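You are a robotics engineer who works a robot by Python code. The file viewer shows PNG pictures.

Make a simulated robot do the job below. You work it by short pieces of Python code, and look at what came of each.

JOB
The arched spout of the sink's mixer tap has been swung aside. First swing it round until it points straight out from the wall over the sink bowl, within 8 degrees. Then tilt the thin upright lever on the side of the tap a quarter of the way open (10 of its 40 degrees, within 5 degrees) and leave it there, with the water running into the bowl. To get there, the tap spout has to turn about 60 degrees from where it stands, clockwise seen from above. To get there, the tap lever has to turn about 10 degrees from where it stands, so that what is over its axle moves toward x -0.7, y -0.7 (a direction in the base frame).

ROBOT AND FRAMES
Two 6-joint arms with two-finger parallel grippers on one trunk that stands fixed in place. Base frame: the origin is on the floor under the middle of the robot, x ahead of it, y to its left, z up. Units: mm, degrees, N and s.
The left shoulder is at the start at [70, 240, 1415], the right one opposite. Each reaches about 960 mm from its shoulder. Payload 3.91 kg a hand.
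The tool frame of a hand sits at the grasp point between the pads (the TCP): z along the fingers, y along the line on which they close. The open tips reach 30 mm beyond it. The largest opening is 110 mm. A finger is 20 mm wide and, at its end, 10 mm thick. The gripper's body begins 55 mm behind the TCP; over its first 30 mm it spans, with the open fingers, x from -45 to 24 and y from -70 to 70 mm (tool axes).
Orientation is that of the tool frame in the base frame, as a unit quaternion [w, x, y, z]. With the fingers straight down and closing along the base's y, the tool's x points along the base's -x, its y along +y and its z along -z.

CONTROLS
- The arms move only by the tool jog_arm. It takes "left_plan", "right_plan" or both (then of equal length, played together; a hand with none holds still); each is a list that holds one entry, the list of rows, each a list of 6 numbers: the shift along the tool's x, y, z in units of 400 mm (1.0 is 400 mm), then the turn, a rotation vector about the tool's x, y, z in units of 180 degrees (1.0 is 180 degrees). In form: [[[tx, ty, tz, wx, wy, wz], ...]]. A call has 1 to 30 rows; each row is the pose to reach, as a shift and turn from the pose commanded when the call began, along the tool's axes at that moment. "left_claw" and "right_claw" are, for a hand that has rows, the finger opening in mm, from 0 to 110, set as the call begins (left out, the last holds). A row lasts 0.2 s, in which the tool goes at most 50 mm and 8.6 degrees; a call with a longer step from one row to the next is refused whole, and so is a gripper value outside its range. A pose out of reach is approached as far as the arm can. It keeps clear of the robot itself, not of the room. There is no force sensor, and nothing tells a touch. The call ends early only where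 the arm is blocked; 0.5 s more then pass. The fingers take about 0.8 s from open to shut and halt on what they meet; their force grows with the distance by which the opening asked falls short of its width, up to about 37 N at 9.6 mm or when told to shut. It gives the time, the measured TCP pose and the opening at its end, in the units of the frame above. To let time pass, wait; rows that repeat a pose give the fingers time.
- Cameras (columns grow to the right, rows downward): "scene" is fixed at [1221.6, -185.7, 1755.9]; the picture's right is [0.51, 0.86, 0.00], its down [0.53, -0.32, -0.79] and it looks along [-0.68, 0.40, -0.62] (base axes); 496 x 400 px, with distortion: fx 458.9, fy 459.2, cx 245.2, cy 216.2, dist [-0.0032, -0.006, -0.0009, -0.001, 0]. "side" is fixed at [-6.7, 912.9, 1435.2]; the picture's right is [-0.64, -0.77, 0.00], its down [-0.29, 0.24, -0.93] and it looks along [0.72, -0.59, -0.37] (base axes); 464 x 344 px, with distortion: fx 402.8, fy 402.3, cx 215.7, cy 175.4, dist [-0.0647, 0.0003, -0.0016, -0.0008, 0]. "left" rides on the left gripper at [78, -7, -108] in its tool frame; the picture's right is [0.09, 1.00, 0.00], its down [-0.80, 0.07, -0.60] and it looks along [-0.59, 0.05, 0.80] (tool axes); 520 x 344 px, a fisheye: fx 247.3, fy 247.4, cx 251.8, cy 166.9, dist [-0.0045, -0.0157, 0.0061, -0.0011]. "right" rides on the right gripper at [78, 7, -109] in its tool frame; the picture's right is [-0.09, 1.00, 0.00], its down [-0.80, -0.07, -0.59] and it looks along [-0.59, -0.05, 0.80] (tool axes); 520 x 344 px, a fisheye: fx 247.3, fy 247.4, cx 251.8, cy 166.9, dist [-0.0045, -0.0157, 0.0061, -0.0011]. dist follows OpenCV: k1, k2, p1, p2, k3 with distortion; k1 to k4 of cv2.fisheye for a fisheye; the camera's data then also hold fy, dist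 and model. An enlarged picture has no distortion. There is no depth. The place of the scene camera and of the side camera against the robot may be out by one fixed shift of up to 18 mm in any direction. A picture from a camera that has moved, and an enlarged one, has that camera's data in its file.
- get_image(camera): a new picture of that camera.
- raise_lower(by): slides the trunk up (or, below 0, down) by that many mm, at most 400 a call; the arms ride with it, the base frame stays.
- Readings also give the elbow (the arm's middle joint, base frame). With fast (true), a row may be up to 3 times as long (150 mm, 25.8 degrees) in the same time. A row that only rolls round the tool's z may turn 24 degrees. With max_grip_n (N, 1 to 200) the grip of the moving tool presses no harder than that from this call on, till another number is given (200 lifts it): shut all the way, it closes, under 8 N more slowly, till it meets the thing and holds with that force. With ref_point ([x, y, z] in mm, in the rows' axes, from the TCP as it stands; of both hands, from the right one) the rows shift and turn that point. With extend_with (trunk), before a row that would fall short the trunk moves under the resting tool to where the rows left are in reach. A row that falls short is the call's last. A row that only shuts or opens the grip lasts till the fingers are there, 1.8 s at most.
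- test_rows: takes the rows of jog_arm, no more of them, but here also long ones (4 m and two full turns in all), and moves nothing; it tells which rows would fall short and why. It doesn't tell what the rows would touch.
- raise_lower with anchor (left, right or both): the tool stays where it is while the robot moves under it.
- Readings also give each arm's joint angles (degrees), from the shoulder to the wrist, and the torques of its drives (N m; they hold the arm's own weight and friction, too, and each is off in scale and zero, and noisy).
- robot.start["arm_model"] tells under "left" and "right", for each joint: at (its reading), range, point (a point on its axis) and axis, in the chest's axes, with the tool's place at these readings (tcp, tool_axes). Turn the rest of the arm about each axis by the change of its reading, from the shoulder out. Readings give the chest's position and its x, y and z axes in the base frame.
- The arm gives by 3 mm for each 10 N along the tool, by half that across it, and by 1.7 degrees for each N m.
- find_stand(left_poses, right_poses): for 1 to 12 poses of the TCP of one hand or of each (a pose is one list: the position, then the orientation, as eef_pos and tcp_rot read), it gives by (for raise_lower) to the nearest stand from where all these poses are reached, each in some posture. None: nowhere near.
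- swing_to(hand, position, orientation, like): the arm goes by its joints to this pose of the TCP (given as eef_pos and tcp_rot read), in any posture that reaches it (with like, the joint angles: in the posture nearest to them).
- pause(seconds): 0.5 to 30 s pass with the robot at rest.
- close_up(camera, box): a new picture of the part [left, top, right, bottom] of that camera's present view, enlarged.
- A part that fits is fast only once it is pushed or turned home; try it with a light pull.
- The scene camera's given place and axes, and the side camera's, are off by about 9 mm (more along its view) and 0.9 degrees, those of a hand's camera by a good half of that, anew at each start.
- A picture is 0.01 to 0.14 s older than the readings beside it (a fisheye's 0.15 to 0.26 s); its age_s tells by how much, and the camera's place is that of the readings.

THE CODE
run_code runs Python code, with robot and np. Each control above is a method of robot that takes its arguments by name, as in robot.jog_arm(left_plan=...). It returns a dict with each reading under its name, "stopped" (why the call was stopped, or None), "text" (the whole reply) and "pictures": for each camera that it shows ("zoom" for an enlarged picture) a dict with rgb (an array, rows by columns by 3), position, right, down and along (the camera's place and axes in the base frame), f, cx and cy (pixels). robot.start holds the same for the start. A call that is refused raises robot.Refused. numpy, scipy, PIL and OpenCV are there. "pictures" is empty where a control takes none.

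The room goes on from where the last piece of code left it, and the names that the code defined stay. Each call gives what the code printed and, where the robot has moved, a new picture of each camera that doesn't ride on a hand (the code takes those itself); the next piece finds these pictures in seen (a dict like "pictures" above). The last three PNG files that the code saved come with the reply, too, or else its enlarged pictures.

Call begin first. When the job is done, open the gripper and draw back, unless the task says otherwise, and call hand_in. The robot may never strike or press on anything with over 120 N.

Request:
begin()

```text
The code runs in /workdir/runs/start0.
clock: 0.0
left_eef_pos: [329.5, 420.8, 1413.9]
left_tcp_rot: [-0.002, 0.0, 1.0, 0.001]
left_opening: 109.9
left_joint angles: [22.4, 114.1, 0.0, 129.9, -57.8, 92.9, -144.1]
left_joint torques: [5.28, 11.06, 0.43, -4.14, 0.06, 0.23, 0.0]
left_elbow: [26.5, 615.6, 1576.8]
right_eef_pos: [724.0, -239.2, 1101.2]
right_tcp_rot: [0.002, 0.0, 1.0, -0.001]
right_opening: 110.0
right_joint angles: [48.1, 0.0, 0.0, 67.6, 0.0, -115.5, 0.0]
right_joint torques: [24.16, 0.1, -0.93, 8.83, 0.03, -0.03, -0.14]
right_elbow: [388.0, -237.8, 1154.8]
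trunk travel left (down, up): [-910.0, 30.0]
chest position: [2.8, 3.1, 1415.4]
chest axes: [[1.0, 0.0, -0.0027], [0.0, 1.0, -0.0012], [0.0027, 0.0012, 1.0]]
at 0 s; pictures: scene, side
```

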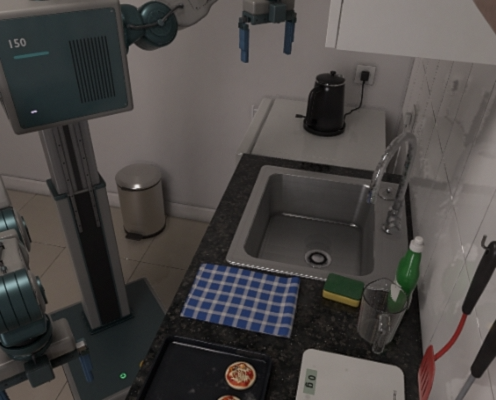

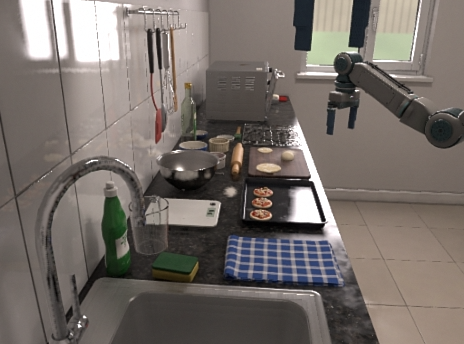

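```python
from PIL import Image
import json
print(robot.start.keys())
print(robot.start['arm_model'])
for k,v in robot.start['pictures'].items():
    print(k,{a:b for a,b in v.items() if a!='rgb'})
r=robot.close_up(camera='scene',box=[340,110,450,250]); z1=r['pictures']['zoom']; Image.fromarray(z1['rgb']).save('z1.png')
print({a:b for a,b in z1.items() if a!='rgb'}, z1['rgb'].shape)
r=robot.close_up(camera='side',box=[10,140,190,344]); z2=r['pictures']['zoom']; Image.fromarray(z2['rgb']).save('z2.png')
print({a:b for a,b in z2.items() if a!='rgb'}, z2['rgb'].shape)
r=robot.get_image(camera='left'); l0=r['pictures']['left']; Image.fromarray(l0['rgb']).save('l.png')
print({a:b for a,b in l0.items() if a!='rgb'})
```

```text
dict_keys(['stopped', 'text', 'clock', 'left_eef_pos', 'left_tcp_rot', 'left_opening', 'left_joint angles', 'left_joint torques', 'left_elbow', 'right_eef_pos', 'right_tcp_rot', 'right_opening', 'right_joint angles', 'right_joint torques', 'right_elbow', 'trunk travel left (down, up)', 'chest position', 'chest axes', 'pictures', 'arm_model'])
{'left': {'at': [22.43, 114.08, 0.0, 129.89, -57.76, 92.86, -144.13], 'range': [[-66.0, 170.0], [-23.0, 147.0], [0.0, 0.0], [2.0, 144.0], [-164.0, 164.0], [-115.0, 115.0], [-172.0, 172.0]], 'point': [[66.2, 164.0, 1.1], [66.2, 238.2, 1.2], [47.0, 350.5, 47.6], [20.5, 612.3, 163.8], [123.1, 558.9, 180.5], [321.1, 415.5, 193.3], [321.3, 415.6, 138.3]], 'axis': [[0.0, -1.0, -0.0012], [0.9233, -0.0005, 0.3841], [0.0, 0.0, 0.0], [0.3506, 0.4091, -0.8425], [-0.8089, 0.5856, -0.0523], [0.5862, 0.8101, 0.0041], [-0.0044, -0.0018, 1.0]], 'slides': [False, False, False, False, False, False, False], 'tcp': [321.9, 415.9, 3.3], 'tool_axes': [[-1.0, 0.0003, -0.0044], [0.0003, 1.0, 0.0018], [0.0044, 0.0018, -1.0]]}, 'right': {'at':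 [48.1, 0.04, 0.0, 67.6, 0.04, -115.48, -0.01], 'range': [[-66.0, 170.0], [-23.0, 147.0], [0.0, 0.0], [2.0, 144.0], [-164.0, 164.0], [-115.0, 115.0], [-172.0, 172.0]], 'point': [[66.2, -167.6, 0.7], [66.2, -241.8, 0.6], [158.0, -241.7, -81.3], [385.4, -241.7, -257.5], [497.8, -241.8, -225.3], [718.1, -242.0, -118.5], [718.5, -241.9, -173.5]], 'axis': [[0.0, -1.0, -0.0012], [-0.6659, 0.0009, -0.746], [0.0, 0.0, 0.0], [-0.0005, -1.0, -0.0008], [0.8999, -0.0008, 0.4361], [-0.0002, -1.0, -0.0014], [0.0065, 0.0014, -1.0]], 'slides': [False, False, False, False, False, False, False], 'tcp': [719.4, -241.7, -308.5], 'tool_axes': [[-1.0, 0.0001, -0.0065], [0.0001, 1.0, 0.0014], [0.0065, 0.0014, -1.0]]}}
scene {'position': array([1221.6, -185.7, 1755.9]), 'right': array([0.5111, 0.8595, 0.    ]), 'down': array([ 0.5299, -0.3151, -0.7874]), 'along': array([-0.6768,  0.4024, -0.6165]), 'f': 458.9, 'cx': 245.2, 'cy': 216.2, 'fy': 459.2, 'dist': array([-0.0032, -0.006 , -0.0009, -0.001 ,  0.    ]), 'model': 'radial', 'age_s': 0.039}
right {'position': array([ 647.6, -232.1, 1211. ]), 'right': array([ 8.92e-02,  9.96e-01, -7.00e-04]), 'down': array([ 0.8007, -0.0713,  0.5949]), 'along': array([ 0.5925, -0.0536, -0.8038]), 'f': 247.3, 'cx': 251.8, 'cy': 166.9, 'fy': 247.4, 'dist': array([-0.0045, -0.0157,  0.0061, -0.0011]), 'model': 'fisheye', 'age_s': 0.221}
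left {'position': array([ 251.3,  413.6, 1523.2]), 'right': array([-0.0876,  0.9961, -0.001 ]), 'down': array([0.8021, 0.0711, 0.5929]), 'along': array([ 0.5907,  0.0512, -0.8053]), 'f': 247.3, 'cx': 251.8, 'cy': 166.9, 'fy': 247.4, 'dist': array([-0.0045, -0.0157,  0.0061, -0.0011]), 'model': 'fisheye', 'age_s': 0.224}
side {'position': array([  -6.7,  912.9, 1435.2]), 'right': array([-0.6358, -0.7719,  0.    ]), 'down': array([-0.2889,  0.238 , -0.9273]), 'along': array([ 0.7158, -0.5895, -0.3743]), 'f': 402.8, 'cx': 215.7, 'cy': 175.4, 'fy': 402.3, 'dist': array([-0.0647,  0.0003, -0.0016, -0.0008,  0.    ]), 'model': 'radial', 'age_s': 0.03}
{'position': array([1221.6, -185.7, 1755.9]), 'right': array([0.5111, 0.8595, 0.    ]), 'down': array([ 0.5299, -0.3151, -0.7874]), 'along': array([-0.6768,  0.4024, -0.6165]), 'f': 1290.6, 'cx': -174.2, 'cy': 298.7, 'age_s': 0.039} (394, 496, 3)
{'position': array([  -6.7,  912.9, 1435.2]), 'right': array([-0.6358, -0.7719,  0.    ]), 'down': array([-0.2889,  0.238 , -0.9273]), 'along': array([ 0.7158, -0.5895, -0.3743]), 'f': 666.4, 'cx': 428.5, 'cy': 59.3, 'age_s': 0.03} (348, 464, 3)
{'position': array([ 251.3,  413.6, 1523.2]), 'right': array([-0.0876,  0.9961, -0.001 ]), 'down': array([0.8021, 0.0711, 0.5929]), 'along': array([ 0.5907,  0.0512, -0.8053]), 'f': 247.3, 'cx': 251.8, 'cy': 166.9, 'fy': 247.4, 'dist': array([-0.0045, -0.0157,  0.0061, -0.0011]), 'model': 'fisheye', 'age_s': 0.224}
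at 0 s; pictures: z1.png, z2.png, l.png
```

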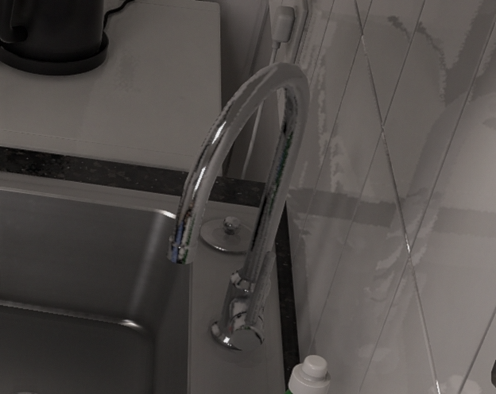

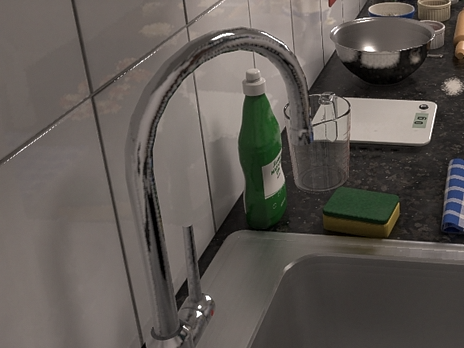

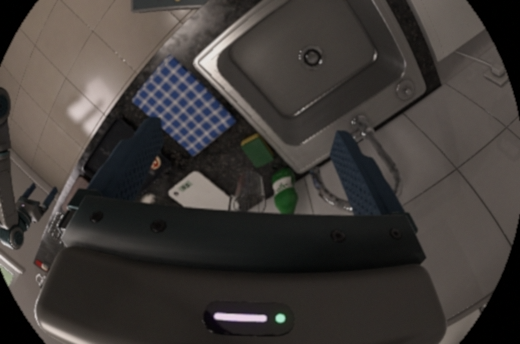

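```python
import cv2
from scipy.spatial.transform import Rotation as Rot
def ray(p,u,v):
    f=p['f']; fy=p.get('fy',f)
    K=np.array([[f,0,p['cx']],[0,fy,p['cy']],[0,0,1.]])
    m=p.get('model')
    pt=np.array([[[u,v]]],float)
    if m=='fisheye': x,y=cv2.fisheye.undistortPoints(pt,K,np.array(p['dist'],float))[0,0]
    elif m=='radial': x,y=cv2.undistortPoints(pt,K,np.array(p['dist'],float))[0,0]
    else: x,y=(u-p['cx'])/f,(v-p['cy'])/fy
    d=x*np.array(p['right'])+y*np.array(p['down'])+np.array(p['along'])
    return np.array(p['position'],float),d/np.linalg.norm(d)
def proj(p,P):
    P=np.atleast_2d(np.array(P,float))-np.array(p['position'])
    c=np.stack([P@p['right'],P@p['down'],P@p['along']],1)
    f=p['f']; fy=p.get('fy',f)
    K=np.array([[f,0,p['cx']],[0,fy,p['cy']],[0,0,1.]])
    m=p.get('model')
    if m=='fisheye': return cv2.fisheye.projectPoints(c[:,None,:],np.zeros(3),np.zeros(3),K,np.array(p['dist'],float))[0][:,0]
    if m=='radial': return cv2.projectPoints(c,np.zeros(3),np.zeros(3),K,np.array(p['dist'],float))[0][:,0]
    return np.stack([f*c[:,0]/c[:,2]+p['cx'],fy*c[:,1]/c[:,2]+p['cy']],1)
def tri(*obs):
    A=np.zeros((3,3));b=np.zeros(3);rs=[]
    for p,u,v in obs:
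        o,d=ray(p,u,v);M=np.eye(3)-np.outer(d,d);A+=M;b+=M@o;rs.append((o,M))
    X=np.linalg.solve(A,b)
    return X.round(1),[round(float(np.linalg.norm(M@(X-o))),1) for o,M in rs]
def atz(p,u,v,z):
    o,d=ray(p,u,v);return o+d*(z-o[2])/d[2]
def save(p,name,s=1):
    im=Image.fromarray(p['rgb'])
    if s!=1: im=im.resize((int(im.width*s),int(im.height*s)),Image.BICUBIC)
    im.save(name)
def zoom(cam,box,name=None,s=1):
    p=robot.close_up(camera=cam,box=box)['pictures']['zoom']
    if name: save(p,name,s)
    return p
print('tip',tri((z1,181,260),(z2,305,140)))
print('top',tri((z1,275,75),(z2,235,38)))
print('levertip',tri((z1,271,250),(z2,188,227)))
z3=zoom('scene',[365,180,425,240],'z1.png',2)
z4=zoom('side',[30,260,110,344],'z2.png',2)
z5=zoom('left',[290,70,430,220],'l.png',2)
```

```text
tip (array([ 583.4,  587.1, 1065.2]), [16.1, 16.1])
top (array([ 556.7,  675.2, 1216.5]), [7.4, 7.4])
levertip (array([ 570.2,  730.6, 1018.8]), [18.5, 18.5])
at 0 s; pictures: z1.png, z2.png, l.png
```

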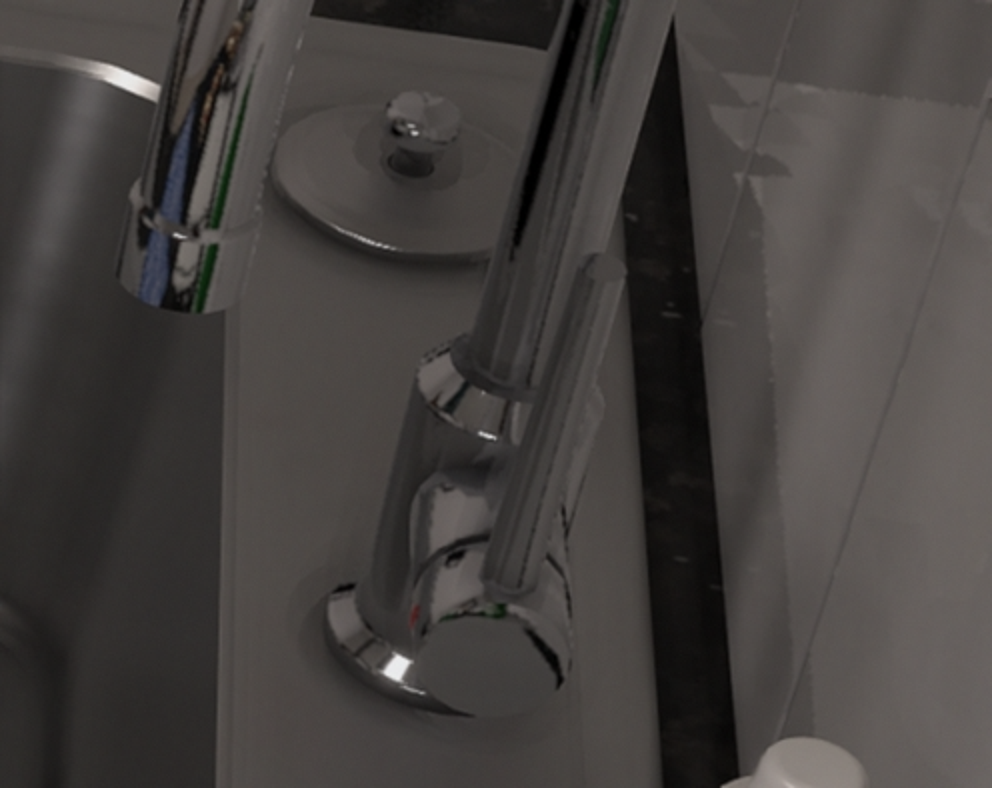

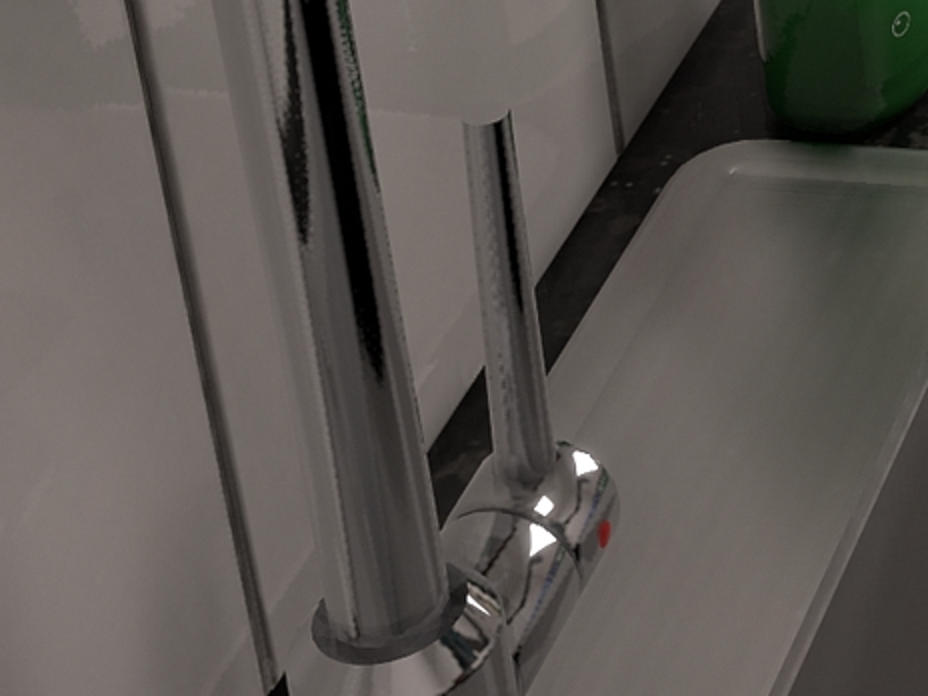

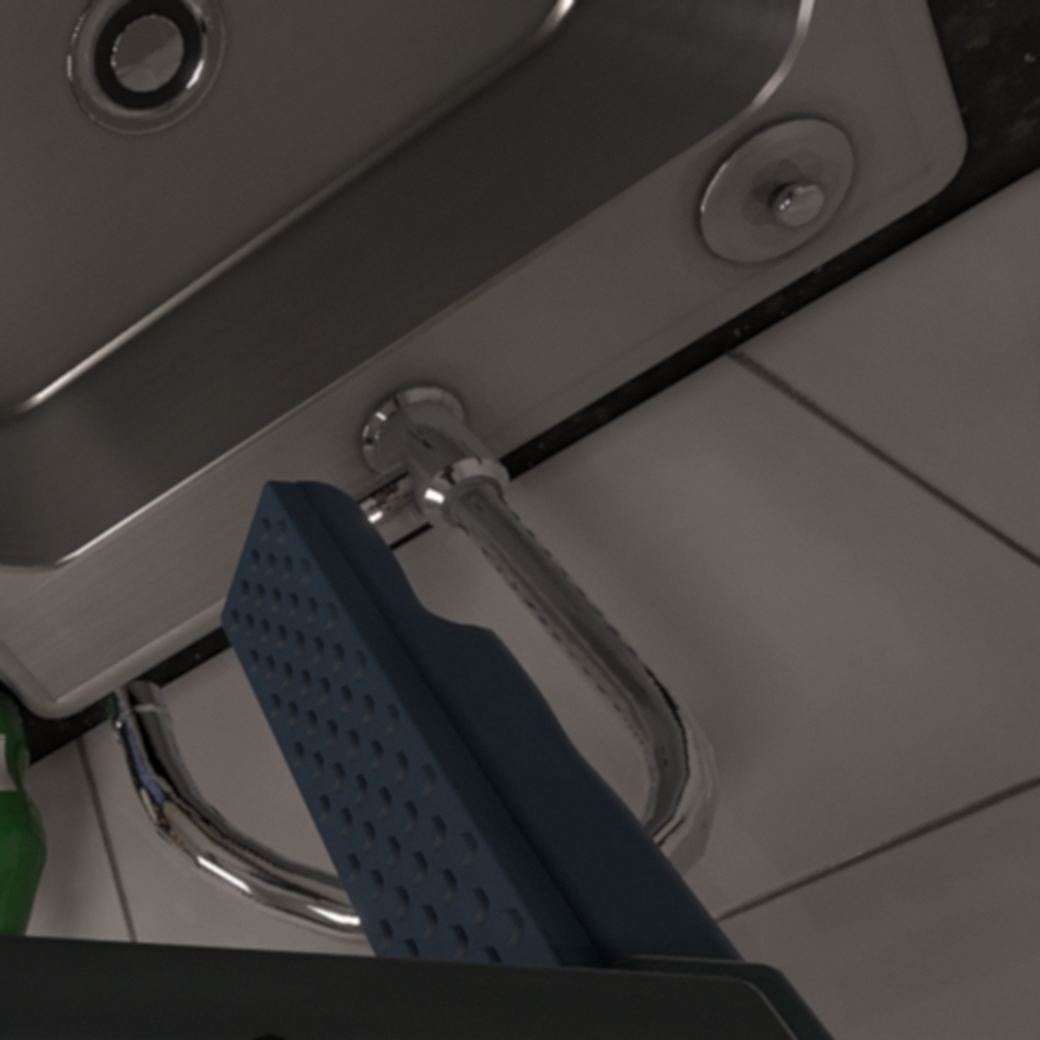

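```python
S0=robot.start['pictures']
sc,sd=S0['scene'],S0['side']
print('collar',tri((z3,505/2,368/2),(z4,390/2,612/2),(z5,478/2,497/2)))
print('collar sc+l',tri((z3,505/2,368/2),(z5,478/2,497/2)))
print('plugknob',tri((z3,422/2,112/2),(z5,800/2,205/2)))
print('tip',tri((z3,182/2,285/2),(z5,135/2,695/2)))
print('drain',tri((sc,318,258),(l0,312,56)))
print('levertip',tri((z3,603/2,267/2),(z4,487/2,112/2)))
print('sink corner FR',tri((sc,226,262),(l0,193,63)))
print('towel',tri((sc,181,316),(l0,132,99)),tri((sc,201,263),(l0,171,55)),tri((sc,300,278),(l0,236,121)),tri((sc,290,337),(l0,193,156)))
save(sc,'z1.png',2); save(l0,'l.png',2); save(S0['right'],'z2.png',2)
```

```text
collar (array([527.6, 774.4, 945.1]), [25.3, 21.0, 4.4])
collar sc+l (array([522. , 762. , 946.5]), [14.3, 14.3])
plugknob (array([386.3, 884.4, 893.2]), [14.4, 14.4])
tip (array([ 574.7,  583. , 1065.3]), [8.7, 8.7])
drain (array([376.1, 617.3, 689.7]), [11.9, 11.9])
levertip (array([ 574.5,  728. , 1017.9]), [20.0, 20.0])
sink corner FR (array([397.3, 255.9, 860.4]), [12.1, 12.1])
towel (array([509.4,  63.1, 862.3]), [8.4, 8.4]) (array([372.5, 192.7, 865.4]), [14.3, 14.3]) (array([561.1, 387.1, 875.4]), [9.0, 9.0]) (array([700.1, 255.3, 869.1]), [7.2, 7.2])
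at 0 s; pictures: z1.png, l.png, z2.png
```

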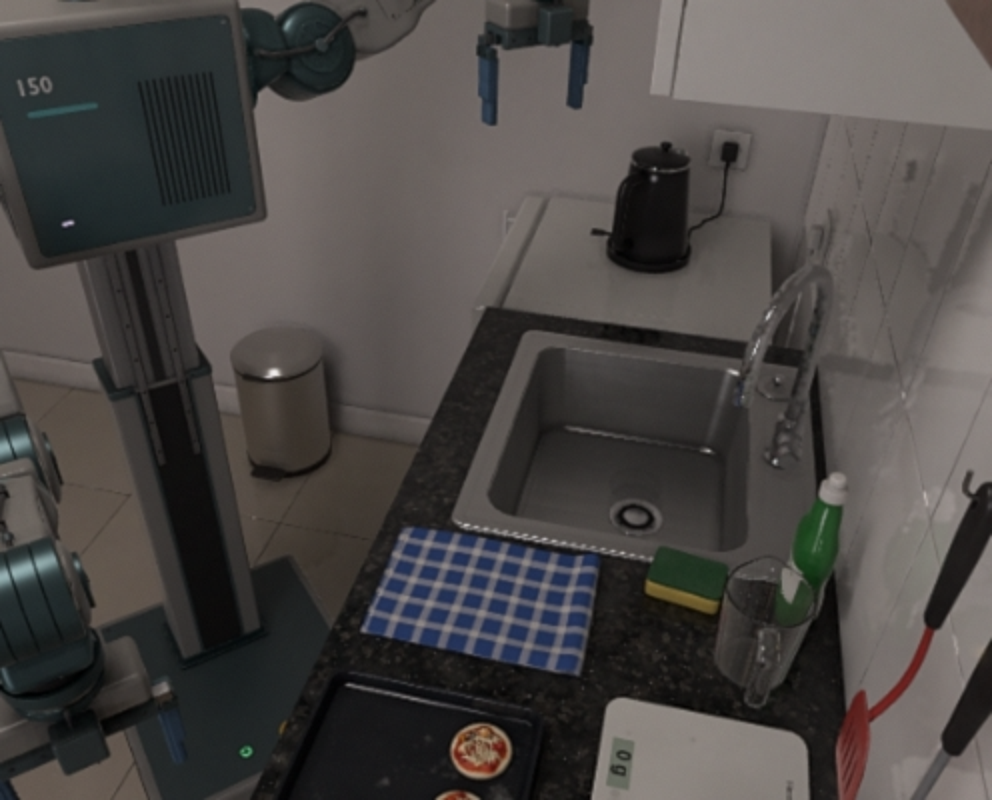

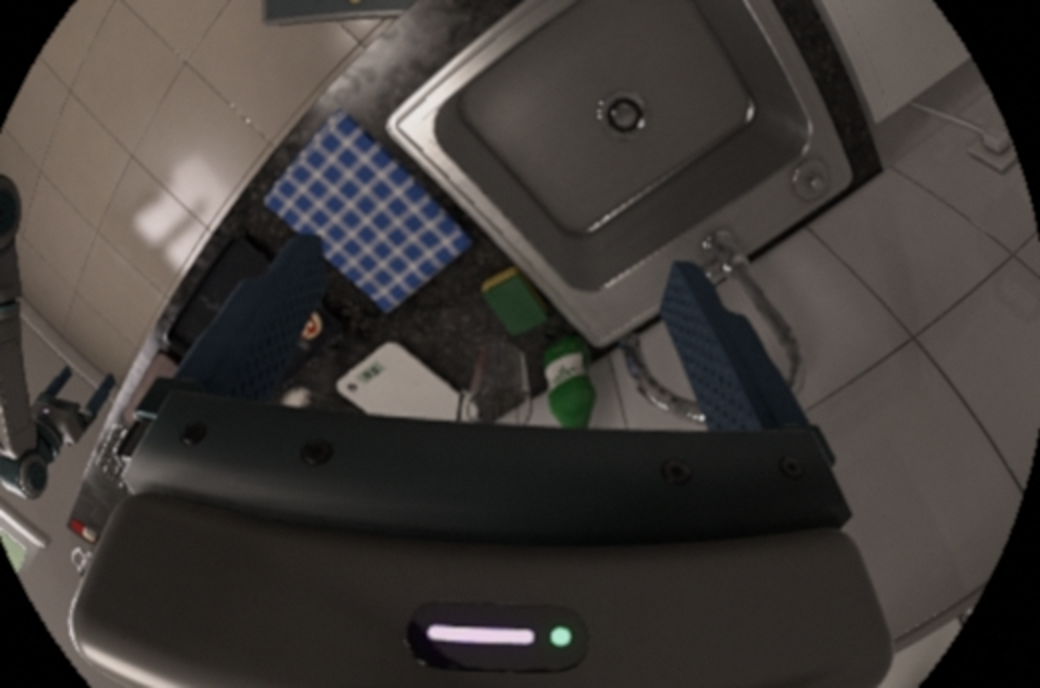

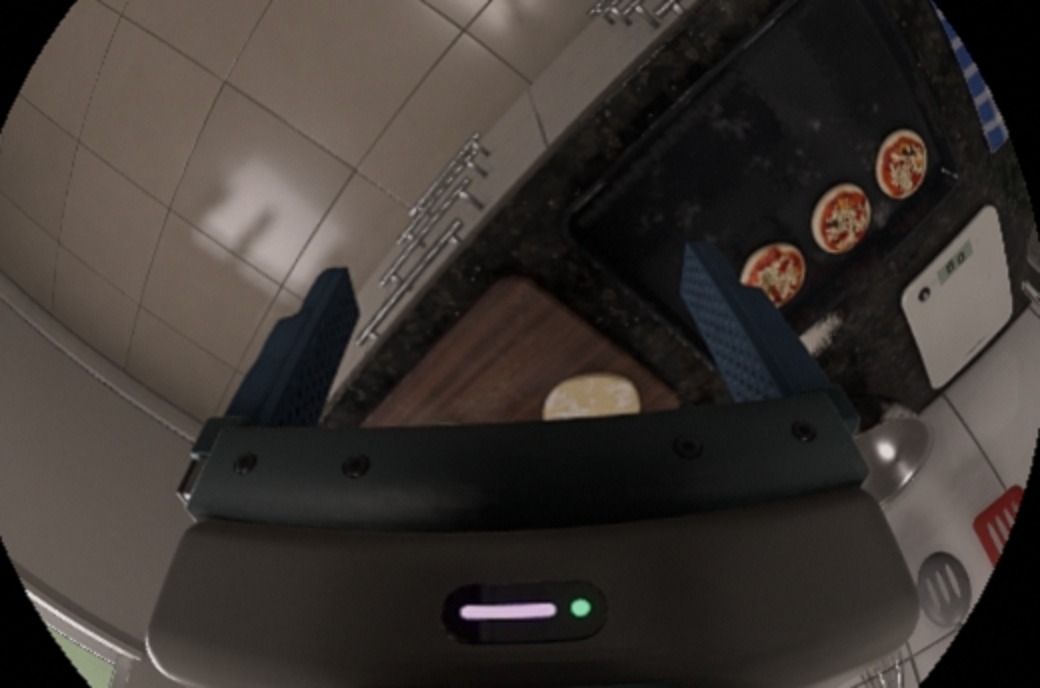

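```python
from scipy.optimize import least_squares
AM=robot.start['arm_model']
st=robot.start
def q2R(q): return Rot.from_quat([q[1],q[2],q[3],q[0]]).as_matrix()
def R2q(R):
    x,y,z,w=Rot.from_matrix(R).as_quat(); return [float(w),float(x),float(y),float(z)]
def fk(q,hand='left',s=None,dz=0):
    s=s or st; m=AM[hand]
    C=np.array(s['chest axes']).T; c=np.array(s['chest position'])+[0,0,dz]
    R=np.eye(3);t=np.zeros(3);pts=[]
    for i in range(7):
        p=np.array(m['point'][i]);a=np.array(m['axis'][i])
        pts.append(C@(R@p+t)+c)
        if np.linalg.norm(a)>0:
            Ri=Rot.from_rotvec(a/np.linalg.norm(a)*np.radians(q[i]-m['at'][i])).as_matrix()
            t=R@(p-Ri@p)+t; R=R@Ri
    return C@(R@np.array(m['tcp'])+t)+c, C@R@np.array(m['tool_axes']).T, np.array(pts)
def ik(P,R,q0,hand='left',dz=0):
    idx=[0,1,3,4,5,6]; rg=np.array(AM[hand]['range'])[idx]
    def f(x):
        q=np.zeros(7);q[idx]=x;p,r,_=fk(q,hand,dz=dz)
        return np.r_[p-P,200*Rot.from_matrix(r@R.T).as_rotvec()]
    o=least_squares(f,np.clip(np.array(q0,float)[idx],rg[:,0]+.1,rg[:,1]-.1),bounds=(rg[:,0],rg[:,1]))
    q=np.zeros(7);q[idx]=o.x;return q,np.linalg.norm(o.fun)
def ori(az,pitch,roll=0):
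    # tool z at azimuth az, pitched down; roll 0: camera (tool x) on top
    a,p=np.radians([az,pitch])
    z=np.array([np.cos(a)*np.cos(p),np.sin(a)*np.cos(p),-np.sin(p)])
    x=np.array([np.cos(a)*np.sin(p),np.sin(a)*np.sin(p),np.cos(p)])
    R=np.stack([x,np.cross(z,x),z],1)
    return R@Rot.from_euler('z',roll,degrees=True).as_matrix()
def wd(P): P=np.array(P); return (1370-P[...,0]-P[...,1])/2**.5
print(fk(st['left_joint angles']))
def allik(P,R,dz=0,n=25):
    rs=[];rg=np.array(AM['left']['range']);g=np.random.default_rng(0)
    for i in range(n):
        q,e=ik(np.array(P,float),R,g.uniform(rg[:,0],rg[:,1]),dz=dz)
        if e<1 and not any(np.abs(q-r).max()<2 for r in rs): rs.append(q)
    for q in rs:
        pts=fk(q,dz=dz)[2]; print('  ',q.round(0),'elbow',pts[3].round(0),round(wd(pts[3])),'wrist',pts[5].round(0),round(wd(pts[5])))
for name,P,R in [('view',[400,500,1200],ori(45,20)),('g0',[580,585,1095],ori(90,15)),('g1',[400,635,1095],ori(45,15)),('lever',[565,725,1000],ori(85,25))]:
    print(name); allik(P,R)
```

```text
(array([ 324.61559235,  419.1881883 , 1417.22215465]), array([[-1.00001289e+00, -2.40149766e-04,  9.48338618e-04],
       [-2.49454433e-04,  1.00000044e+00,  1.95756810e-03],
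       [-9.49361570e-04,  1.95600640e-03, -1.00001330e+00]]), array([[  69.00297   ,  167.10132   , 1416.12446   ],
       [  69.00324574,  241.30144   , 1416.13541998],
       [  49.93783303,  353.63962809, 1462.49873786],
       [  23.77744535,  615.53815029, 1578.55435008],
       [ 126.43156158,  562.15042951, 1594.95988116],
       [ 324.4714391 ,  418.75824815, 1607.22454815],
       [ 324.48159779,  418.86691328, 1552.22396181]]))
view
   [-31.  79.   0. 143. -10. -94. -78.] elbow [  47.  644. 1339.] 480 wrist [ 274.  374. 1265.] 511
g0
   [  21.   20.    0.   84.  -56.  -92. -106.] elbow [ 229.  382. 1065.] 537 wrist [ 580.  401. 1144.] 275
   [ 21.  20.   0.  84. 124.  92.  74.] elbow [ 229.  382. 1065.] 537 wrist [ 580.  401. 1144.] 275
g1
lever
   [ 19.  33.   0.  67. -33. -74. -97.] elbow [ 201.  466. 1099.] 497 wrist [ 550.  553. 1080.] 189
   [ 19.  33.   0.  67. 147.  74.  83.] elbow [ 201.  466. 1099.] 497 wrist [ 550.  553. 1080.] 188
at 0 s; pictures: none, as the robot has not moved
```

```python
from scipy.spatial.transform import Slerp
def cur(hand='left'): return np.array(st[hand+'_eef_pos'],float), q2R(st[hand+'_tcp_rot'])
def interp(P0,R0,P1,R1,mm=25,deg=5):
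    rv=Rot.from_matrix(R1@R0.T).as_rotvec()
    n=max(1,int(np.ceil(max(np.linalg.norm(np.array(P1)-P0)/mm,np.degrees(np.linalg.norm(rv))/deg))))
    return [(P0+(np.array(P1)-P0)*i/n, Rot.from_rotvec(rv*i/n).as_matrix()@R0) for i in range(1,n+1)]
def sim(way,every=3):
    P,R=cur(); q=np.array(st['left_joint angles'])
    for P1,R1 in way:
        L=interp(P,R,P1,R1)
        for i,(p,r) in enumerate(L):
            q,e=ik(p,r,q); pts=fk(q)[2]
            if i%every==0 or i==len(L)-1: print(p.round(0),q.round(0),round(e,1),'el',pts[3].round(0),round(wd(pts[3])),'wr',pts[5].round(0),round(wd(pts[5])))
        P,R=np.array(P1,float),R1
        print()
sim([([400,380,1180],ori(45,90,180)),([500,430,1180],ori(75,25,180))])
sim([([400,380,1180],ori(-45,90,0)),([500,430,1180],ori(75,25,0))])
sim([([400,380,1180],ori(90,90,180)),([400,380,1180],ori(75,90,0)),([500,430,1180],ori(75,25,0))])
```

```text
[ 337.  417. 1391.] [  18.  113.    0.  131.  -61.   90. -139.] 0.0 el [  39.  619. 1575.] 504 wr [ 337.  416. 1581.] 436
[ 358.  404. 1320.] [   5.  114.    0.  133.  -69.   78. -122.] 0.0 el [  76.  617. 1581.] 479 wr [ 358.  404. 1510.] 430
[ 379.  392. 1250.] [ -13.  122.    0.  133.  -75.   59. -106.] 0.0 el [ 139.  588. 1624.] 455 wr [ 379.  392. 1440.] 423
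[ 400.  380. 1180.] [-31. 134.   0. 130. -80.  39. -87.] 0.0 el [ 233.  538. 1648.] 424 wr [ 400.  380. 1370.] 417

[ 407.  383. 1180.] [-32. 137.   0. 131. -86.  38. -78.] 0.0 el [ 245.  522. 1658.] 426 wr [ 400.  371. 1369.] 424
[ 427.  393. 1180.] [ -36.  147.    0.  132. -103.   38.  -52.] 0.0 el [ 288.  467. 1680.] 435 wr [ 401.  342. 1361.] 443
[ 447.  403. 1180.] [ -39.  147.    0.  133. -117.   46.  -34.] 20.5 el [ 299.  465. 1673.] 429 wr [ 395.  339. 1349.] 450
[ 467.  413. 1180.] [ -42.  147.    0.  133. -128.   55.  -22.] 42.9 el [ 312.  465. 1660.] 420 wr [ 392.  340. 1332.] 451
[ 487.  423. 1180.] [ -45.  147.    0.  132. -135.   66.  -13.] 65.9 el [ 328.  465. 1643.] 408 wr [ 392.  343. 1310.] 449
[ 500.  430. 1180.] [ -48.  147.    0.  130. -138.   73.   -9.] 81.3 el [ 339.  465. 1630.] 400 wr [ 395.  346. 1294.] 445

[ 332.  419. 1406.] [  20.  114.    0.  130.  -59.   91. -139.] 0.0 el [  31.  616. 1580.] 511 wr [ 333.  419. 1596.] 437
[ 340.  415. 1380.] [  16.  112.    0.  131.  -62.   88. -123.] 0.0 el [  44.  620. 1572.] 499 wr [ 340.  415. 1570.] 435
[ 347.  411. 1355.] [  12.  112.    0.  132.  -65.   85. -107.] 0.0 el [  57.  621. 1571.] 489 wr [ 348.  410. 1545.] 433
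[ 355.  406. 1330.] [  7. 113.   0. 133. -68.  80. -92.] 0.0 el [  70.  619. 1577.] 481 wr [ 355.  406. 1520.] 430
[ 362.  402. 1305.] [  1. 115.   0. 133. -71.  74. -77.] 0.0 el [  86.  613. 1589.] 474 wr [ 363.  402. 1495.] 428
[ 370.  397. 1280.] [ -5. 118.   0. 134. -73.  67. -62.] 0.0 el [ 107.  604. 1605.] 466 wr [ 370.  398. 1470.] 426
[ 377.  393. 1255.] [-12. 121.   0. 133. -75.  60. -46.] 0.0 el [ 133.  591. 1621.] 457 wr [ 378.  393. 1445.] 424
[ 385.  389. 1230.] [-19. 125.   0. 133. -76.  53. -30.] 0.0 el [ 164.  576. 1635.] 446 wr [ 385.  389. 1420.] 421
[ 392.  384. 1205.] [-25. 129.   0. 132. -78.  46. -14.] 0.0 el [ 198.  558. 1644.] 435 wr [ 393.  384. 1395.] 419
[ 400.  380. 1180.] [-31. 134.   0. 130. -80.  39.   3.] 0.0 el [ 233.  538. 1648.] 424 wr [ 400.  380. 1370.] 417

[ 404.  382. 1180.] [-31. 133.   0. 131. -85.  39.  12.] 0.0 el [ 228.  543. 1644.] 423 wr [ 395.  379. 1370.] 422
[ 415.  387. 1180.] [ -31.  131.    0.  134. -103.   39.   37.] 0.0 el [ 224.  550. 1639.] 422 wr [ 380.  373. 1366.] 436
[ 426.  393. 1180.] [ -32.  133.    0.  136. -119.   41.   65.] 0.0 el [ 236.  541. 1642.] 419 wr [ 370.  362. 1359.] 451
[ 437.  399. 1180.] [ -36.  138.    0.  137. -133.   46.   92.] 0.0 el [ 264.  516. 1651.] 417 wr [ 364.  348. 1348.] 466
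[ 448.  404. 1180.] [ -41.  145.    0.  138. -140.   52.  116.] 0.0 el [ 304.  474. 1659.] 419 wr [ 364.  331. 1334.] 477
[ 459.  410. 1180.] [ -43.  147.    0.  137. -144.   59.  132.] 12.5 el [ 320.  465. 1652.] 414 wr [ 364.  328. 1321.] 479
[ 470.  415. 1180.] [ -45.  147.    0.  136. -145.   64.  144.] 29.9 el [ 328.  465. 1643.] 408 wr [ 367.  331. 1311.] 475
[ 481.  421. 1180.] [ -47.  147.    0.  134. -144.   69.  155.] 48.6 el [ 334.  465. 1636.] 404 wr [ 374.  336. 1302.] 467
[ 493.  426. 1180.] [ -48.  147.    0.  132. -141.   72.  165.] 68.2 el [ 338.  465. 1632.] 401 wr [ 385.  342. 1296.] 455
[ 500.  430. 1180.] [ -48.  147.    0.  130. -138.   73.  171.] 81.3 el [ 339.  465. 1630.] 400 wr [ 395.  346. 1294.] 445

[ 333.  419. 1402.] [  19.  114.    0.  130.  -60.   91. -139.] 0.0 el [  33.  617. 1578.] 509 wr [ 334.  418. 1592.] 437
[ 344.  412. 1365.] [  14.  112.    0.  132.  -64.   86. -123.] 0.0 el [  52.  621. 1570.] 493 wr [ 345.  412. 1555.] 433
[ 355.  406. 1328.] [   6.  113.    0.  133.  -69.   79. -107.] 0.0 el [  72.  619. 1578.] 481 wr [ 356.  406. 1518.] 430
[ 367.  399. 1291.] [ -3. 116.   0. 134. -72.  70. -92.] 0.0 el [  98.  608. 1598.] 470 wr [ 367.  399. 1481.] 427
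[ 378.  393. 1254.] [-12. 122.   0. 133. -75.  60. -76.] 0.0 el [ 135.  590. 1622.] 456 wr [ 378.  393. 1444.] 424
[ 389.  386. 1217.] [-22. 128.   0. 132. -77.  49. -59.] 0.0 el [ 181.  566. 1640.] 440 wr [ 389.  386. 1407.] 420
[ 400.  380. 1180.] [-31. 134.   0. 130. -80.  39. -42.] 0.0 el [ 233.  538. 1648.] 424 wr [ 400.  380. 1370.] 417

[ 400.  380. 1180.] [-31. 134.   0. 130. -80.  39. -37.] 0.0 el [ 233.  538. 1648.] 424 wr [ 400.  380. 1370.] 417
[ 400.  380. 1180.] [-31. 134.   0. 130. -80.  39. -22.] 0.0 el [ 233.  538. 1648.] 424 wr [ 400.  380. 1370.] 417
[ 400.  380. 1180.] [-31. 134.   0. 130. -80.  39.  -8.] 0.0 el [ 233.  538. 1648.] 424 wr [ 400.  380. 1370.] 417
[ 400.  380. 1180.] [-31. 134.   0. 130. -80.  39.   7.] 0.0 el [ 233.  538. 1648.] 424 wr [ 400.  380. 1370.] 417
[ 400.  380. 1180.] [-31. 134.   0. 130. -80.  39.  21.] 0.0 el [ 233.  538. 1648.] 424 wr [ 400.  380. 1370.] 417
[ 400.  380. 1180.] [-31. 134.   0. 130. -80.  39.  36.] 0.0 el [ 233.  538. 1648.] 424 wr [ 400.  380. 1370.] 417
[ 400.  380. 1180.] [-31. 134.   0. 130. -80.  39.  50.] 0.0 el [ 233.  538. 1648.] 424 wr [ 400.  380. 1370.] 417
[ 400.  380. 1180.] [-31. 134.   0. 130. -80.  39.  65.] 0.0 el [ 233.  538. 1648.] 424 wr [ 400.  380. 1370.] 417
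[ 400.  380. 1180.] [-31. 134.   0. 130. -80.  39.  80.] 0.0 el [ 233.  538. 1648.] 424 wr [ 400.  380. 1370.] 417
[ 400.  380. 1180.] [-31. 134.   0. 130. -80.  39.  94.] 0.0 el [ 233.  538. 1648.] 424 wr [ 400.  380. 1370.] 417
[ 400.  380. 1180.] [-31. 134.   0. 130. -80.  39. 109.] 0.0 el [ 233.  538. 1648.] 424 wr [ 400.  380. 1370.] 417
[ 400.  380. 1180.] [-31. 134.   0. 130. -80.  39. 123.] 0.0 el [ 233.  538. 1648.] 424 wr [ 400.  380. 1370.] 417

[ 408.  384. 1180.] [-33. 138.   0. 131. -84.  38. 130.] 0.0 el [ 253.  513. 1663.] 427 wr [ 403.  368. 1369.] 423
[ 431.  395. 1180.] [ -37.  147.    0.  131. -100.   40.  148.] 9.6 el [ 291.  465. 1680.] 435 wr [ 408.  344. 1361.] 437
[ 454.  407. 1180.] [ -39.  147.    0.  132. -115.   49.  159.] 35.5 el [ 302.  465. 1670.] 427 wr [ 402.  343. 1346.] 442
[ 477.  418. 1180.] [ -43.  147.    0.  131. -128.   60.  167.] 59.7 el [ 318.  465. 1654.] 415 wr [ 398.  343. 1324.] 445
[ 500.  430. 1180.] [ -48.  147.    0.  130. -138.   73.  171.] 81.3 el [ 339.  465. 1630.] 400 wr [ 395.  346. 1294.] 445
at 0 s; pictures: none, as the robot has not moved
```

```python
def jsim(qa,qb,n=10):
    qa,qb=np.array(qa,float),np.array(qb,float)
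    for s in np.linspace(0,1,n+1):
        q=qa+(qb-qa)*s;p,r,pts=fk(q)
        print(q.round(0),'tcp',p.round(0),round(wd(p)),'z',r[:,2].round(2),'el',pts[3].round(0),round(wd(pts[3])),'wr',pts[5].round(0),round(wd(pts[5])))
    print()
qa=st['left_joint angles']
for P,R in [([480,400,1200],ori(70,25)),([480,330,1230],ori(60,45))]:
    allik(P,R)
    for q0 in ([0,30,0,120,-50,-90,-100],):
        qb,e=ik(np.array(P,float),R,q0); print(e); jsim(qa,qb)
```

```text
[  12.   -1.    0.  128.  -60.  -97. -142.] elbow [ 173.  235. 1019.] 680 wrist [ 421.  238. 1280.] 503
   [ 12.  -1.   0. 128. 120.  97.  38.] elbow [ 173.  235. 1019.] 680 wrist [ 421.  238. 1280.] 503
5.247124224948933e-13
[  22.  114.    0.  130.  -58.   93. -144.] tcp [ 325.  419. 1417.] 443 z [ 0.  0. -1.] el [  24.  616. 1579.] 517 wr [ 324.  419. 1607.] 443
[  21.  103.    0.  130.  -58.   74. -144.] tcp [ 386.  360. 1398.] 441 z [ 0.23 -0.38 -0.9 ] el [  55.  641. 1507.] 476 wr [ 342.  432. 1569.] 421
[  20.   91.    0.  129.  -58.   55. -144.] tcp [ 436.  308. 1412.] 443 z [ 0.4  -0.68 -0.61] el [  85.  651. 1431.] 448 wr [ 359.  438. 1527.] 405
[  19.   80.    0.  129.  -58.   36. -144.] tcp [ 474.  278. 1448.] 437 z [ 0.52 -0.83 -0.2 ] el [ 112.  645. 1353.] 434 wr [ 375.  436. 1485.] 396
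[  18.   68.    0.  129.  -59.   17. -143.] tcp [ 503.  281. 1488.] 415 z [ 0.6  -0.76  0.23] el [ 136.  622. 1277.] 433 wr [ 389.  426. 1443.] 393
[  17.   57.    0.  129.  -59.   -2. -143.] tcp [ 523.  313. 1513.] 377 z [ 0.65 -0.5   0.58] el [ 155.  584. 1207.] 447 wr [ 400.  408. 1403.] 397
[  16.   45.    0.  129.  -59.  -21. -143.] tcp [ 536.  365. 1507.] 332 z [ 0.67 -0.1   0.74] el [ 168.  532. 1144.] 474 wr [ 410.  384. 1367.] 408
[  15.   34.    0.  128.  -59.  -40. -143.] tcp [ 540.  416. 1464.] 292 z [0.65 0.33 0.68] el [ 177.  468. 1092.] 513 wr [ 416.  353. 1335.] 425
[  14.   22.    0.  128.  -59.  -59. -143.] tcp [ 533.  448. 1388.] 274 z [0.6  0.69 0.41] el [ 180.  396. 1052.] 562 wr [ 420.  318. 1310.] 447
[  13.   11.    0.  128.  -60.  -78. -143.] tcp [ 514.  445. 1293.] 291 z [0.48 0.88 0.01] el [ 178.  317. 1028.] 618 wr [ 422.  279. 1291.] 473
[  12.   -1.    0.  128.  -60.  -97. -142.] tcp [ 480.  400. 1200.] 346 z [ 0.31  0.85 -0.42] el [ 173.  235. 1019.] 680 wr [ 421.  238. 1280.] 503

   [  22.   -9.    0.  133.  -53. -115. -160.] elbow [ 242.  179. 1049.] 672 wrist [ 413.  214. 1364.] 526
   [ 22.  -9.   0. 133. 127. 115.  20.] elbow [ 242.  179. 1049.] 671 wrist [ 413.  214. 1364.] 526
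4.4927057460552657e-13
[  22.  114.    0.  130.  -58.   93. -144.] tcp [ 325.  419. 1417.] 443 z [ 0.  0. -1.] el [  24.  616. 1579.] 517 wr [ 324.  419. 1607.] 443
[  22.  102.    0.  130.  -57.   72. -146.] tcp [ 387.  352. 1404.] 446 z [ 0.26 -0.41 -0.87] el [  56.  643. 1501.] 475 wr [ 339.  430. 1570.] 425
[  22.   90.    0.  130.  -57.   51. -147.] tcp [ 435.  293. 1432.] 454 z [ 0.43 -0.74 -0.52] el [  89.  651. 1421.] 445 wr [ 353.  433. 1532.] 413
[  22.   77.    0.  131.  -56.   31. -149.] tcp [ 468.  265. 1485.] 450 z [ 0.53 -0.85 -0.04] el [ 122.  641. 1340.] 429 wr [ 368.  427. 1494.] 407
[  22.   65.    0.  131.  -56.   10. -150.] tcp [ 488.  277. 1538.] 427 z [ 0.56 -0.71  0.42] el [ 154.  613. 1263.] 427 wr [ 381.  412. 1458.] 408
[  22.   53.    0.  131.  -55.  -11. -152.] tcp [ 501.  323. 1567.] 386 z [ 0.57 -0.35  0.74] el [ 182.  567. 1194.] 439 wr [ 393.  390. 1427.] 415
[  22.   40.    0.  132.  -55.  -32. -153.] tcp [ 511.  383. 1555.] 337 z [0.57 0.11 0.81] el [ 206.  507. 1135.] 464 wr [ 403.  362. 1400.] 428
[  22.   28.    0.  132.  -55.  -53. -155.] tcp [ 518.  431. 1498.] 298 z [0.57 0.54 0.62] el [ 225.  434. 1089.] 502 wr [ 410.  328. 1380.] 447
[  22.   16.    0.  132.  -54.  -73. -156.] tcp [ 518.  445. 1409.] 288 z [0.55 0.81 0.22] el [ 238.  353. 1059.] 551 wr [ 414.  291. 1367.] 470
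[  22.    4.    0.  132.  -54.  -94. -158.] tcp [ 507.  410. 1310.] 320 z [ 0.49  0.83 -0.27] el [ 243.  266. 1045.] 608 wr [ 415.  252. 1362.] 497
[  22.   -9.    0.  133.  -53. -115. -160.] tcp [ 480.  330. 1230.] 396 z [ 0.35  0.61 -0.71] el [ 242.  179. 1049.] 672 wr [ 413.  214. 1364.] 526
at 0 s; pictures: none, as the robot has not moved
```

```python
W1=[-5,70,0,125,-58,70,-140]
W2=[-5,35,0,118,-58,10,-135]
qb,e=ik(np.array([480,420,1200.]),ori(70,20),[0,30,0,120,-50,-90,-100]);print(qb,e)
jsim(qa,W1,4);jsim(W1,W2,5);jsim(W2,qb,6)
```

```text
[   9.76886551    3.02772901    0.          127.11807697  -59.60332323
  -93.3190449  -139.13421683] 3.669892942973612e-12
[  22.  114.    0.  130.  -58.   93. -144.] tcp [ 325.  419. 1417.] 443 z [ 0.  0. -1.] el [  24.  616. 1579.] 517 wr [ 324.  419. 1607.] 443
[  16.  103.    0.  129.  -58.   87. -143.] tcp [ 352.  391. 1360.] 443 z [-0.04 -0.24 -0.97] el [  63.  641. 1511.] 471 wr [ 359.  437. 1544.] 406
[   9.   92.    0.  127.  -58.   81. -142.] tcp [ 369.  357. 1305.] 455 z [-0.07 -0.48 -0.88] el [  87.  651. 1434.] 447 wr [ 382.  448. 1471.] 382
[   2.   81.    0.  126.  -58.   76. -141.] tcp [ 377.  322. 1255.] 474 z [-0.08 -0.68 -0.73] el [  91.  646. 1353.] 447 wr [ 392.  452. 1393.] 372
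[  -5.   70.    0.  125.  -58.   70. -140.] tcp [ 378.  288. 1210.] 498 z [-0.05 -0.84 -0.54] el [  77.  627. 1275.] 471 wr [ 388.  448. 1313.] 378

[  -5.   70.    0.  125.  -58.   70. -140.] tcp [ 378.  288. 1210.] 498 z [-0.05 -0.84 -0.54] el [  77.  627. 1275.] 471 wr [ 388.  448. 1313.] 378
[  -5.   63.    0.  124.  -58.   58. -139.] tcp [ 420.  269. 1217.] 481 z [ 0.16 -0.92 -0.35] el [  73.  607. 1229.] 488 wr [ 390.  444. 1284.] 379
[  -5.   56.    0.  122.  -58.   46. -138.] tcp [ 462.  262. 1227.] 456 z [ 0.37 -0.92 -0.15] el [  69.  581. 1186.] 509 wr [ 392.  436. 1256.] 383
[  -5.   49.    0.  121.  -58.   34. -137.] tcp [ 501.  268. 1235.] 425 z [ 0.57 -0.82  0.04] el [  66.  551. 1146.] 533 wr [ 393.  424. 1228.] 390
[  -5.   42.    0.  119.  -58.   22. -136.] tcp [ 534.  284. 1237.] 391 z [ 0.73 -0.66  0.19] el [  62.  516. 1111.] 560 wr [ 395.  409. 1201.] 400
[  -5.   35.    0.  118.  -58.   10. -135.] tcp [ 559.  307. 1229.] 356 z [ 0.85 -0.43  0.29] el [  60.  476. 1080.] 590 wr [ 396.  390. 1175.] 413

[  -5.   35.    0.  118.  -58.   10. -135.] tcp [ 559.  307. 1229.] 356 z [ 0.85 -0.43  0.29] el [  60.  476. 1080.] 590 wr [ 396.  390. 1175.] 413
[  -3.   30.    0.  120.  -58.   -7. -136.] tcp [ 576.  342. 1258.] 320 z [ 0.91 -0.12  0.39] el [  73.  444. 1059.] 603 wr [ 402.  365. 1184.] 426
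[  -0.   24.    0.  121.  -59.  -24. -136.] tcp [ 577.  379. 1272.] 292 z [0.89 0.2  0.4 ] el [  89.  410. 1043.] 616 wr [ 407.  341. 1196.] 440
[   2.   19.    0.  123.  -59.  -42. -137.] tcp [ 565.  412. 1272.] 278 z [0.8  0.5  0.32] el [ 105.  375. 1030.] 629 wr [ 412.  317. 1210.] 453
[   5.   14.    0.  124.  -59.  -59. -138.] tcp [ 542.  433. 1256.] 279 z [0.66 0.73 0.16] el [ 123.  338. 1021.] 643 wr [ 416.  294. 1226.] 467
[   7.    8.    0.  126.  -59.  -76. -138.] tcp [ 513.  437. 1230.] 297 z [ 0.5   0.86 -0.08] el [ 141.  301. 1016.] 657 wr [ 418.  273. 1245.] 480
[  10.    3.    0.  127.  -60.  -93. -139.] tcp [ 480.  420. 1200.] 332 z [ 0.32  0.88 -0.34] el [ 158.  263. 1016.] 671 wr [ 419.  252. 1265.] 494
at 0 s; pictures: none, as the robot has not moved
```

```python
W0=[18,105,0,140,-58,88,-140]
W1=[-8,70,0,138,-58,70,-140]
W2=[-5,35,0,120,-58,12,-135]
jsim(qa,W0,2);jsim(W0,W1,4);jsim(W1,W2,4)
def show(r):
    global st
    st=r
    print('t',r['clock'],'stopped',r['stopped'],'pos',r['left_eef_pos'],'rot',r['left_tcp_rot'],'open',r['left_opening'],'\n q',r['left_joint angles'],'tq',r['left_joint torques'],'el',r['left_elbow'],'chest',r['chest position'])
def swingq(q):
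    p,R,_=fk(q)
    r=robot.swing_to(hand='left',position=[float(x) for x in p],orientation=R2q(R),like=[float(x) for x in q]);show(r);return r
r=swingq(W0)
print(r['text'])
```

```text
[  22.  114.    0.  130.  -58.   93. -144.] tcp [ 325.  419. 1417.] 443 z [ 0.  0. -1.] el [  24.  616. 1579.] 517 wr [ 324.  419. 1607.] 443
[  20.  110.    0.  135.  -58.   90. -142.] tcp [ 313.  389. 1380.] 472 z [-0.04 -0.07 -1.  ] el [  40.  628. 1552.] 496 wr [ 321.  401. 1569.] 458
[  18.  105.    0.  140.  -58.   88. -140.] tcp [ 295.  358. 1347.] 507 z [-0.08 -0.14 -0.99] el [  55.  637. 1523.] 479 wr [ 311.  383. 1535.] 478

[  18.  105.    0.  140.  -58.   88. -140.] tcp [ 295.  358. 1347.] 507 z [-0.08 -0.14 -0.99] el [  55.  637. 1523.] 479 wr [ 311.  383. 1535.] 478
[  12.   96.    0.  140.  -58.   84. -140.] tcp [ 302.  326. 1309.] 524 z [-0.14 -0.33 -0.93] el [  80.  649. 1464.] 454 wr [ 329.  390. 1486.] 460
[   5.   88.    0.  139.  -58.   79. -140.] tcp [ 303.  294. 1275.] 547 z [-0.2  -0.52 -0.83] el [  91.  651. 1400.] 444 wr [ 340.  393. 1433.] 451
[  -2.   79.    0.  138.  -58.   74. -140.] tcp [ 299.  261. 1248.] 572 z [-0.22 -0.69 -0.69] el [  87.  643. 1336.] 452 wr [ 342.  392. 1379.] 450
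[  -8.   70.    0.  138.  -58.   70. -140.] tcp [ 294.  231. 1226.] 598 z [-0.22 -0.82 -0.52] el [  69.  627. 1274.] 477 wr [ 335.  388. 1325.] 458

[  -8.   70.    0.  138.  -58.   70. -140.] tcp [ 294.  231. 1226.] 598 z [-0.22 -0.82 -0.52] el [  69.  627. 1274.] 477 wr [ 335.  388. 1325.] 458
[  -7.   61.    0.  134.  -58.   56. -139.] tcp [ 365.  215. 1240.] 559 z [ 0.07 -0.96 -0.28] el [  64.  601. 1218.] 499 wr [ 351.  396. 1295.] 441
[  -6.   52.    0.  129.  -58.   41. -138.] tcp [ 435.  222. 1255.] 504 z [ 0.37 -0.93 -0.03] el [  61.  567. 1166.] 525 wr [ 366.  399. 1260.] 428
[  -6.   44.    0.  124.  -58.   26. -136.] tcp [ 498.  251. 1258.] 439 z [ 0.63 -0.76  0.18] el [  59.  525. 1119.] 556 wr [ 379.  395. 1223.] 421
[  -5.   35.    0.  120.  -58.   12. -135.] tcp [ 548.  292. 1243.] 375 z [ 0.82 -0.48  0.31] el [  60.  476. 1080.] 590 wr [ 392.  383. 1185.] 421

t 1.9 stopped None pos [295.5, 357.9, 1348.1] rot [-0.036, 0.066, 0.995, -0.071] open 109.9 
 q [20.6, 102.1, 0.0, 140.4, -58.1, 91.3, -138.2] tq [7.0, 11.37, 0.41, -2.88, 0.2, 0.16, 0.03] el [56.1, 639.2, 1501.7] chest [2.6, 3.1, 1415.4]
clock: 1.9
left_eef_pos: [295.5, 357.9, 1348.1]
left_tcp_rot: [-0.036, 0.066, 0.995, -0.071]
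left_opening: 109.9
left_joint angles: [20.6, 102.1, 0.0, 140.4, -58.1, 91.3, -138.2]
left_joint torques: [7.0, 11.37, 0.41, -2.88, 0.2, 0.16, 0.03]
left_elbow: [56.1, 639.2, 1501.7]
right_eef_pos: [723.8, -239.3, 1101.4]
right_tcp_rot: [0.001, 0.0, 1.0, -0.001]
right_opening: 110.0
right_joint angles: [48.1, 0.0, 0.0, 67.6, 0.0, -115.6, 0.0]
right_joint torques: [23.85, 0.77, -0.73, 8.84, 0.07, 0.0, -0.13]
right_elbow: [388.0, -237.8, 1154.8]
trunk travel left (down, up): [-910.0, 30.0]
chest position: [2.6, 3.1, 1415.4]
chest axes: [[1.0, 0.0, -0.0026], [0.0, 1.0, -0.0012], [0.0026, 0.0012, 1.0]]
at 2 s; pictures: scene, side
```

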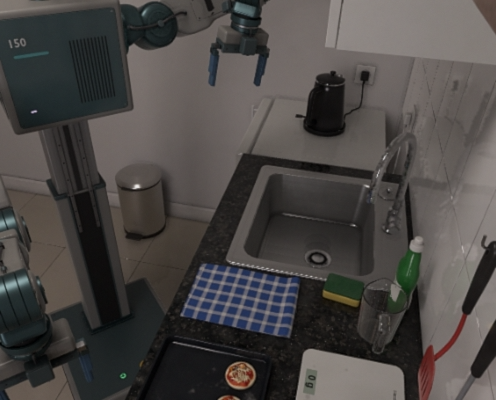

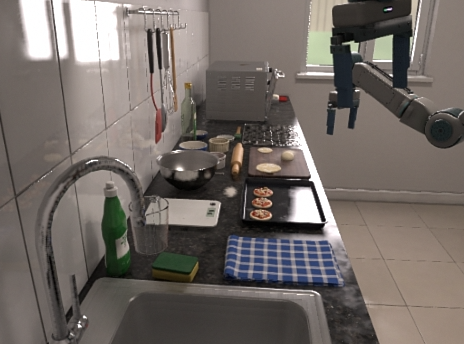

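```python
views={}
def snap(name,file=None,s=2):
    r=robot.get_image(camera='left');p=r['pictures']['left'];p['tcp']=cur();views[name]=p
    if file: save(p,file,s)
    return p
snap('w0')
r=swingq(W1)
if r['stopped'] is None and abs(r['left_joint angles'][1]-70)<12:
    r=swingq(W2)
snap('w2','l.png')
```

```text
t 3.6 stopped None pos [292.6, 231.4, 1224.2] rot [-0.127, -0.002, 0.872, -0.473] open 109.9 
 q [-9.7, 73.2, 0.0, 138.6, -56.2, 67.2, -142.1] tq [6.99, 11.63, 0.42, 1.82, 0.78, -0.19, 0.16] el [70.3, 633.9, 1293.3] chest [2.7, 3.2, 1415.6]
Traceback (most recent call last):
  File "code9", line 10, in <module>
    r=swingq(W2)
  File "code8", line 12, in swingq
    r=robot.swing_to(hand='left',position=[float(x) for x in p],orientation=R2q(R),like=[float(x) for x in q]);show(r);return r
Refused: it found no way there; nothing moved
at 4 s; pictures: scene, side
```

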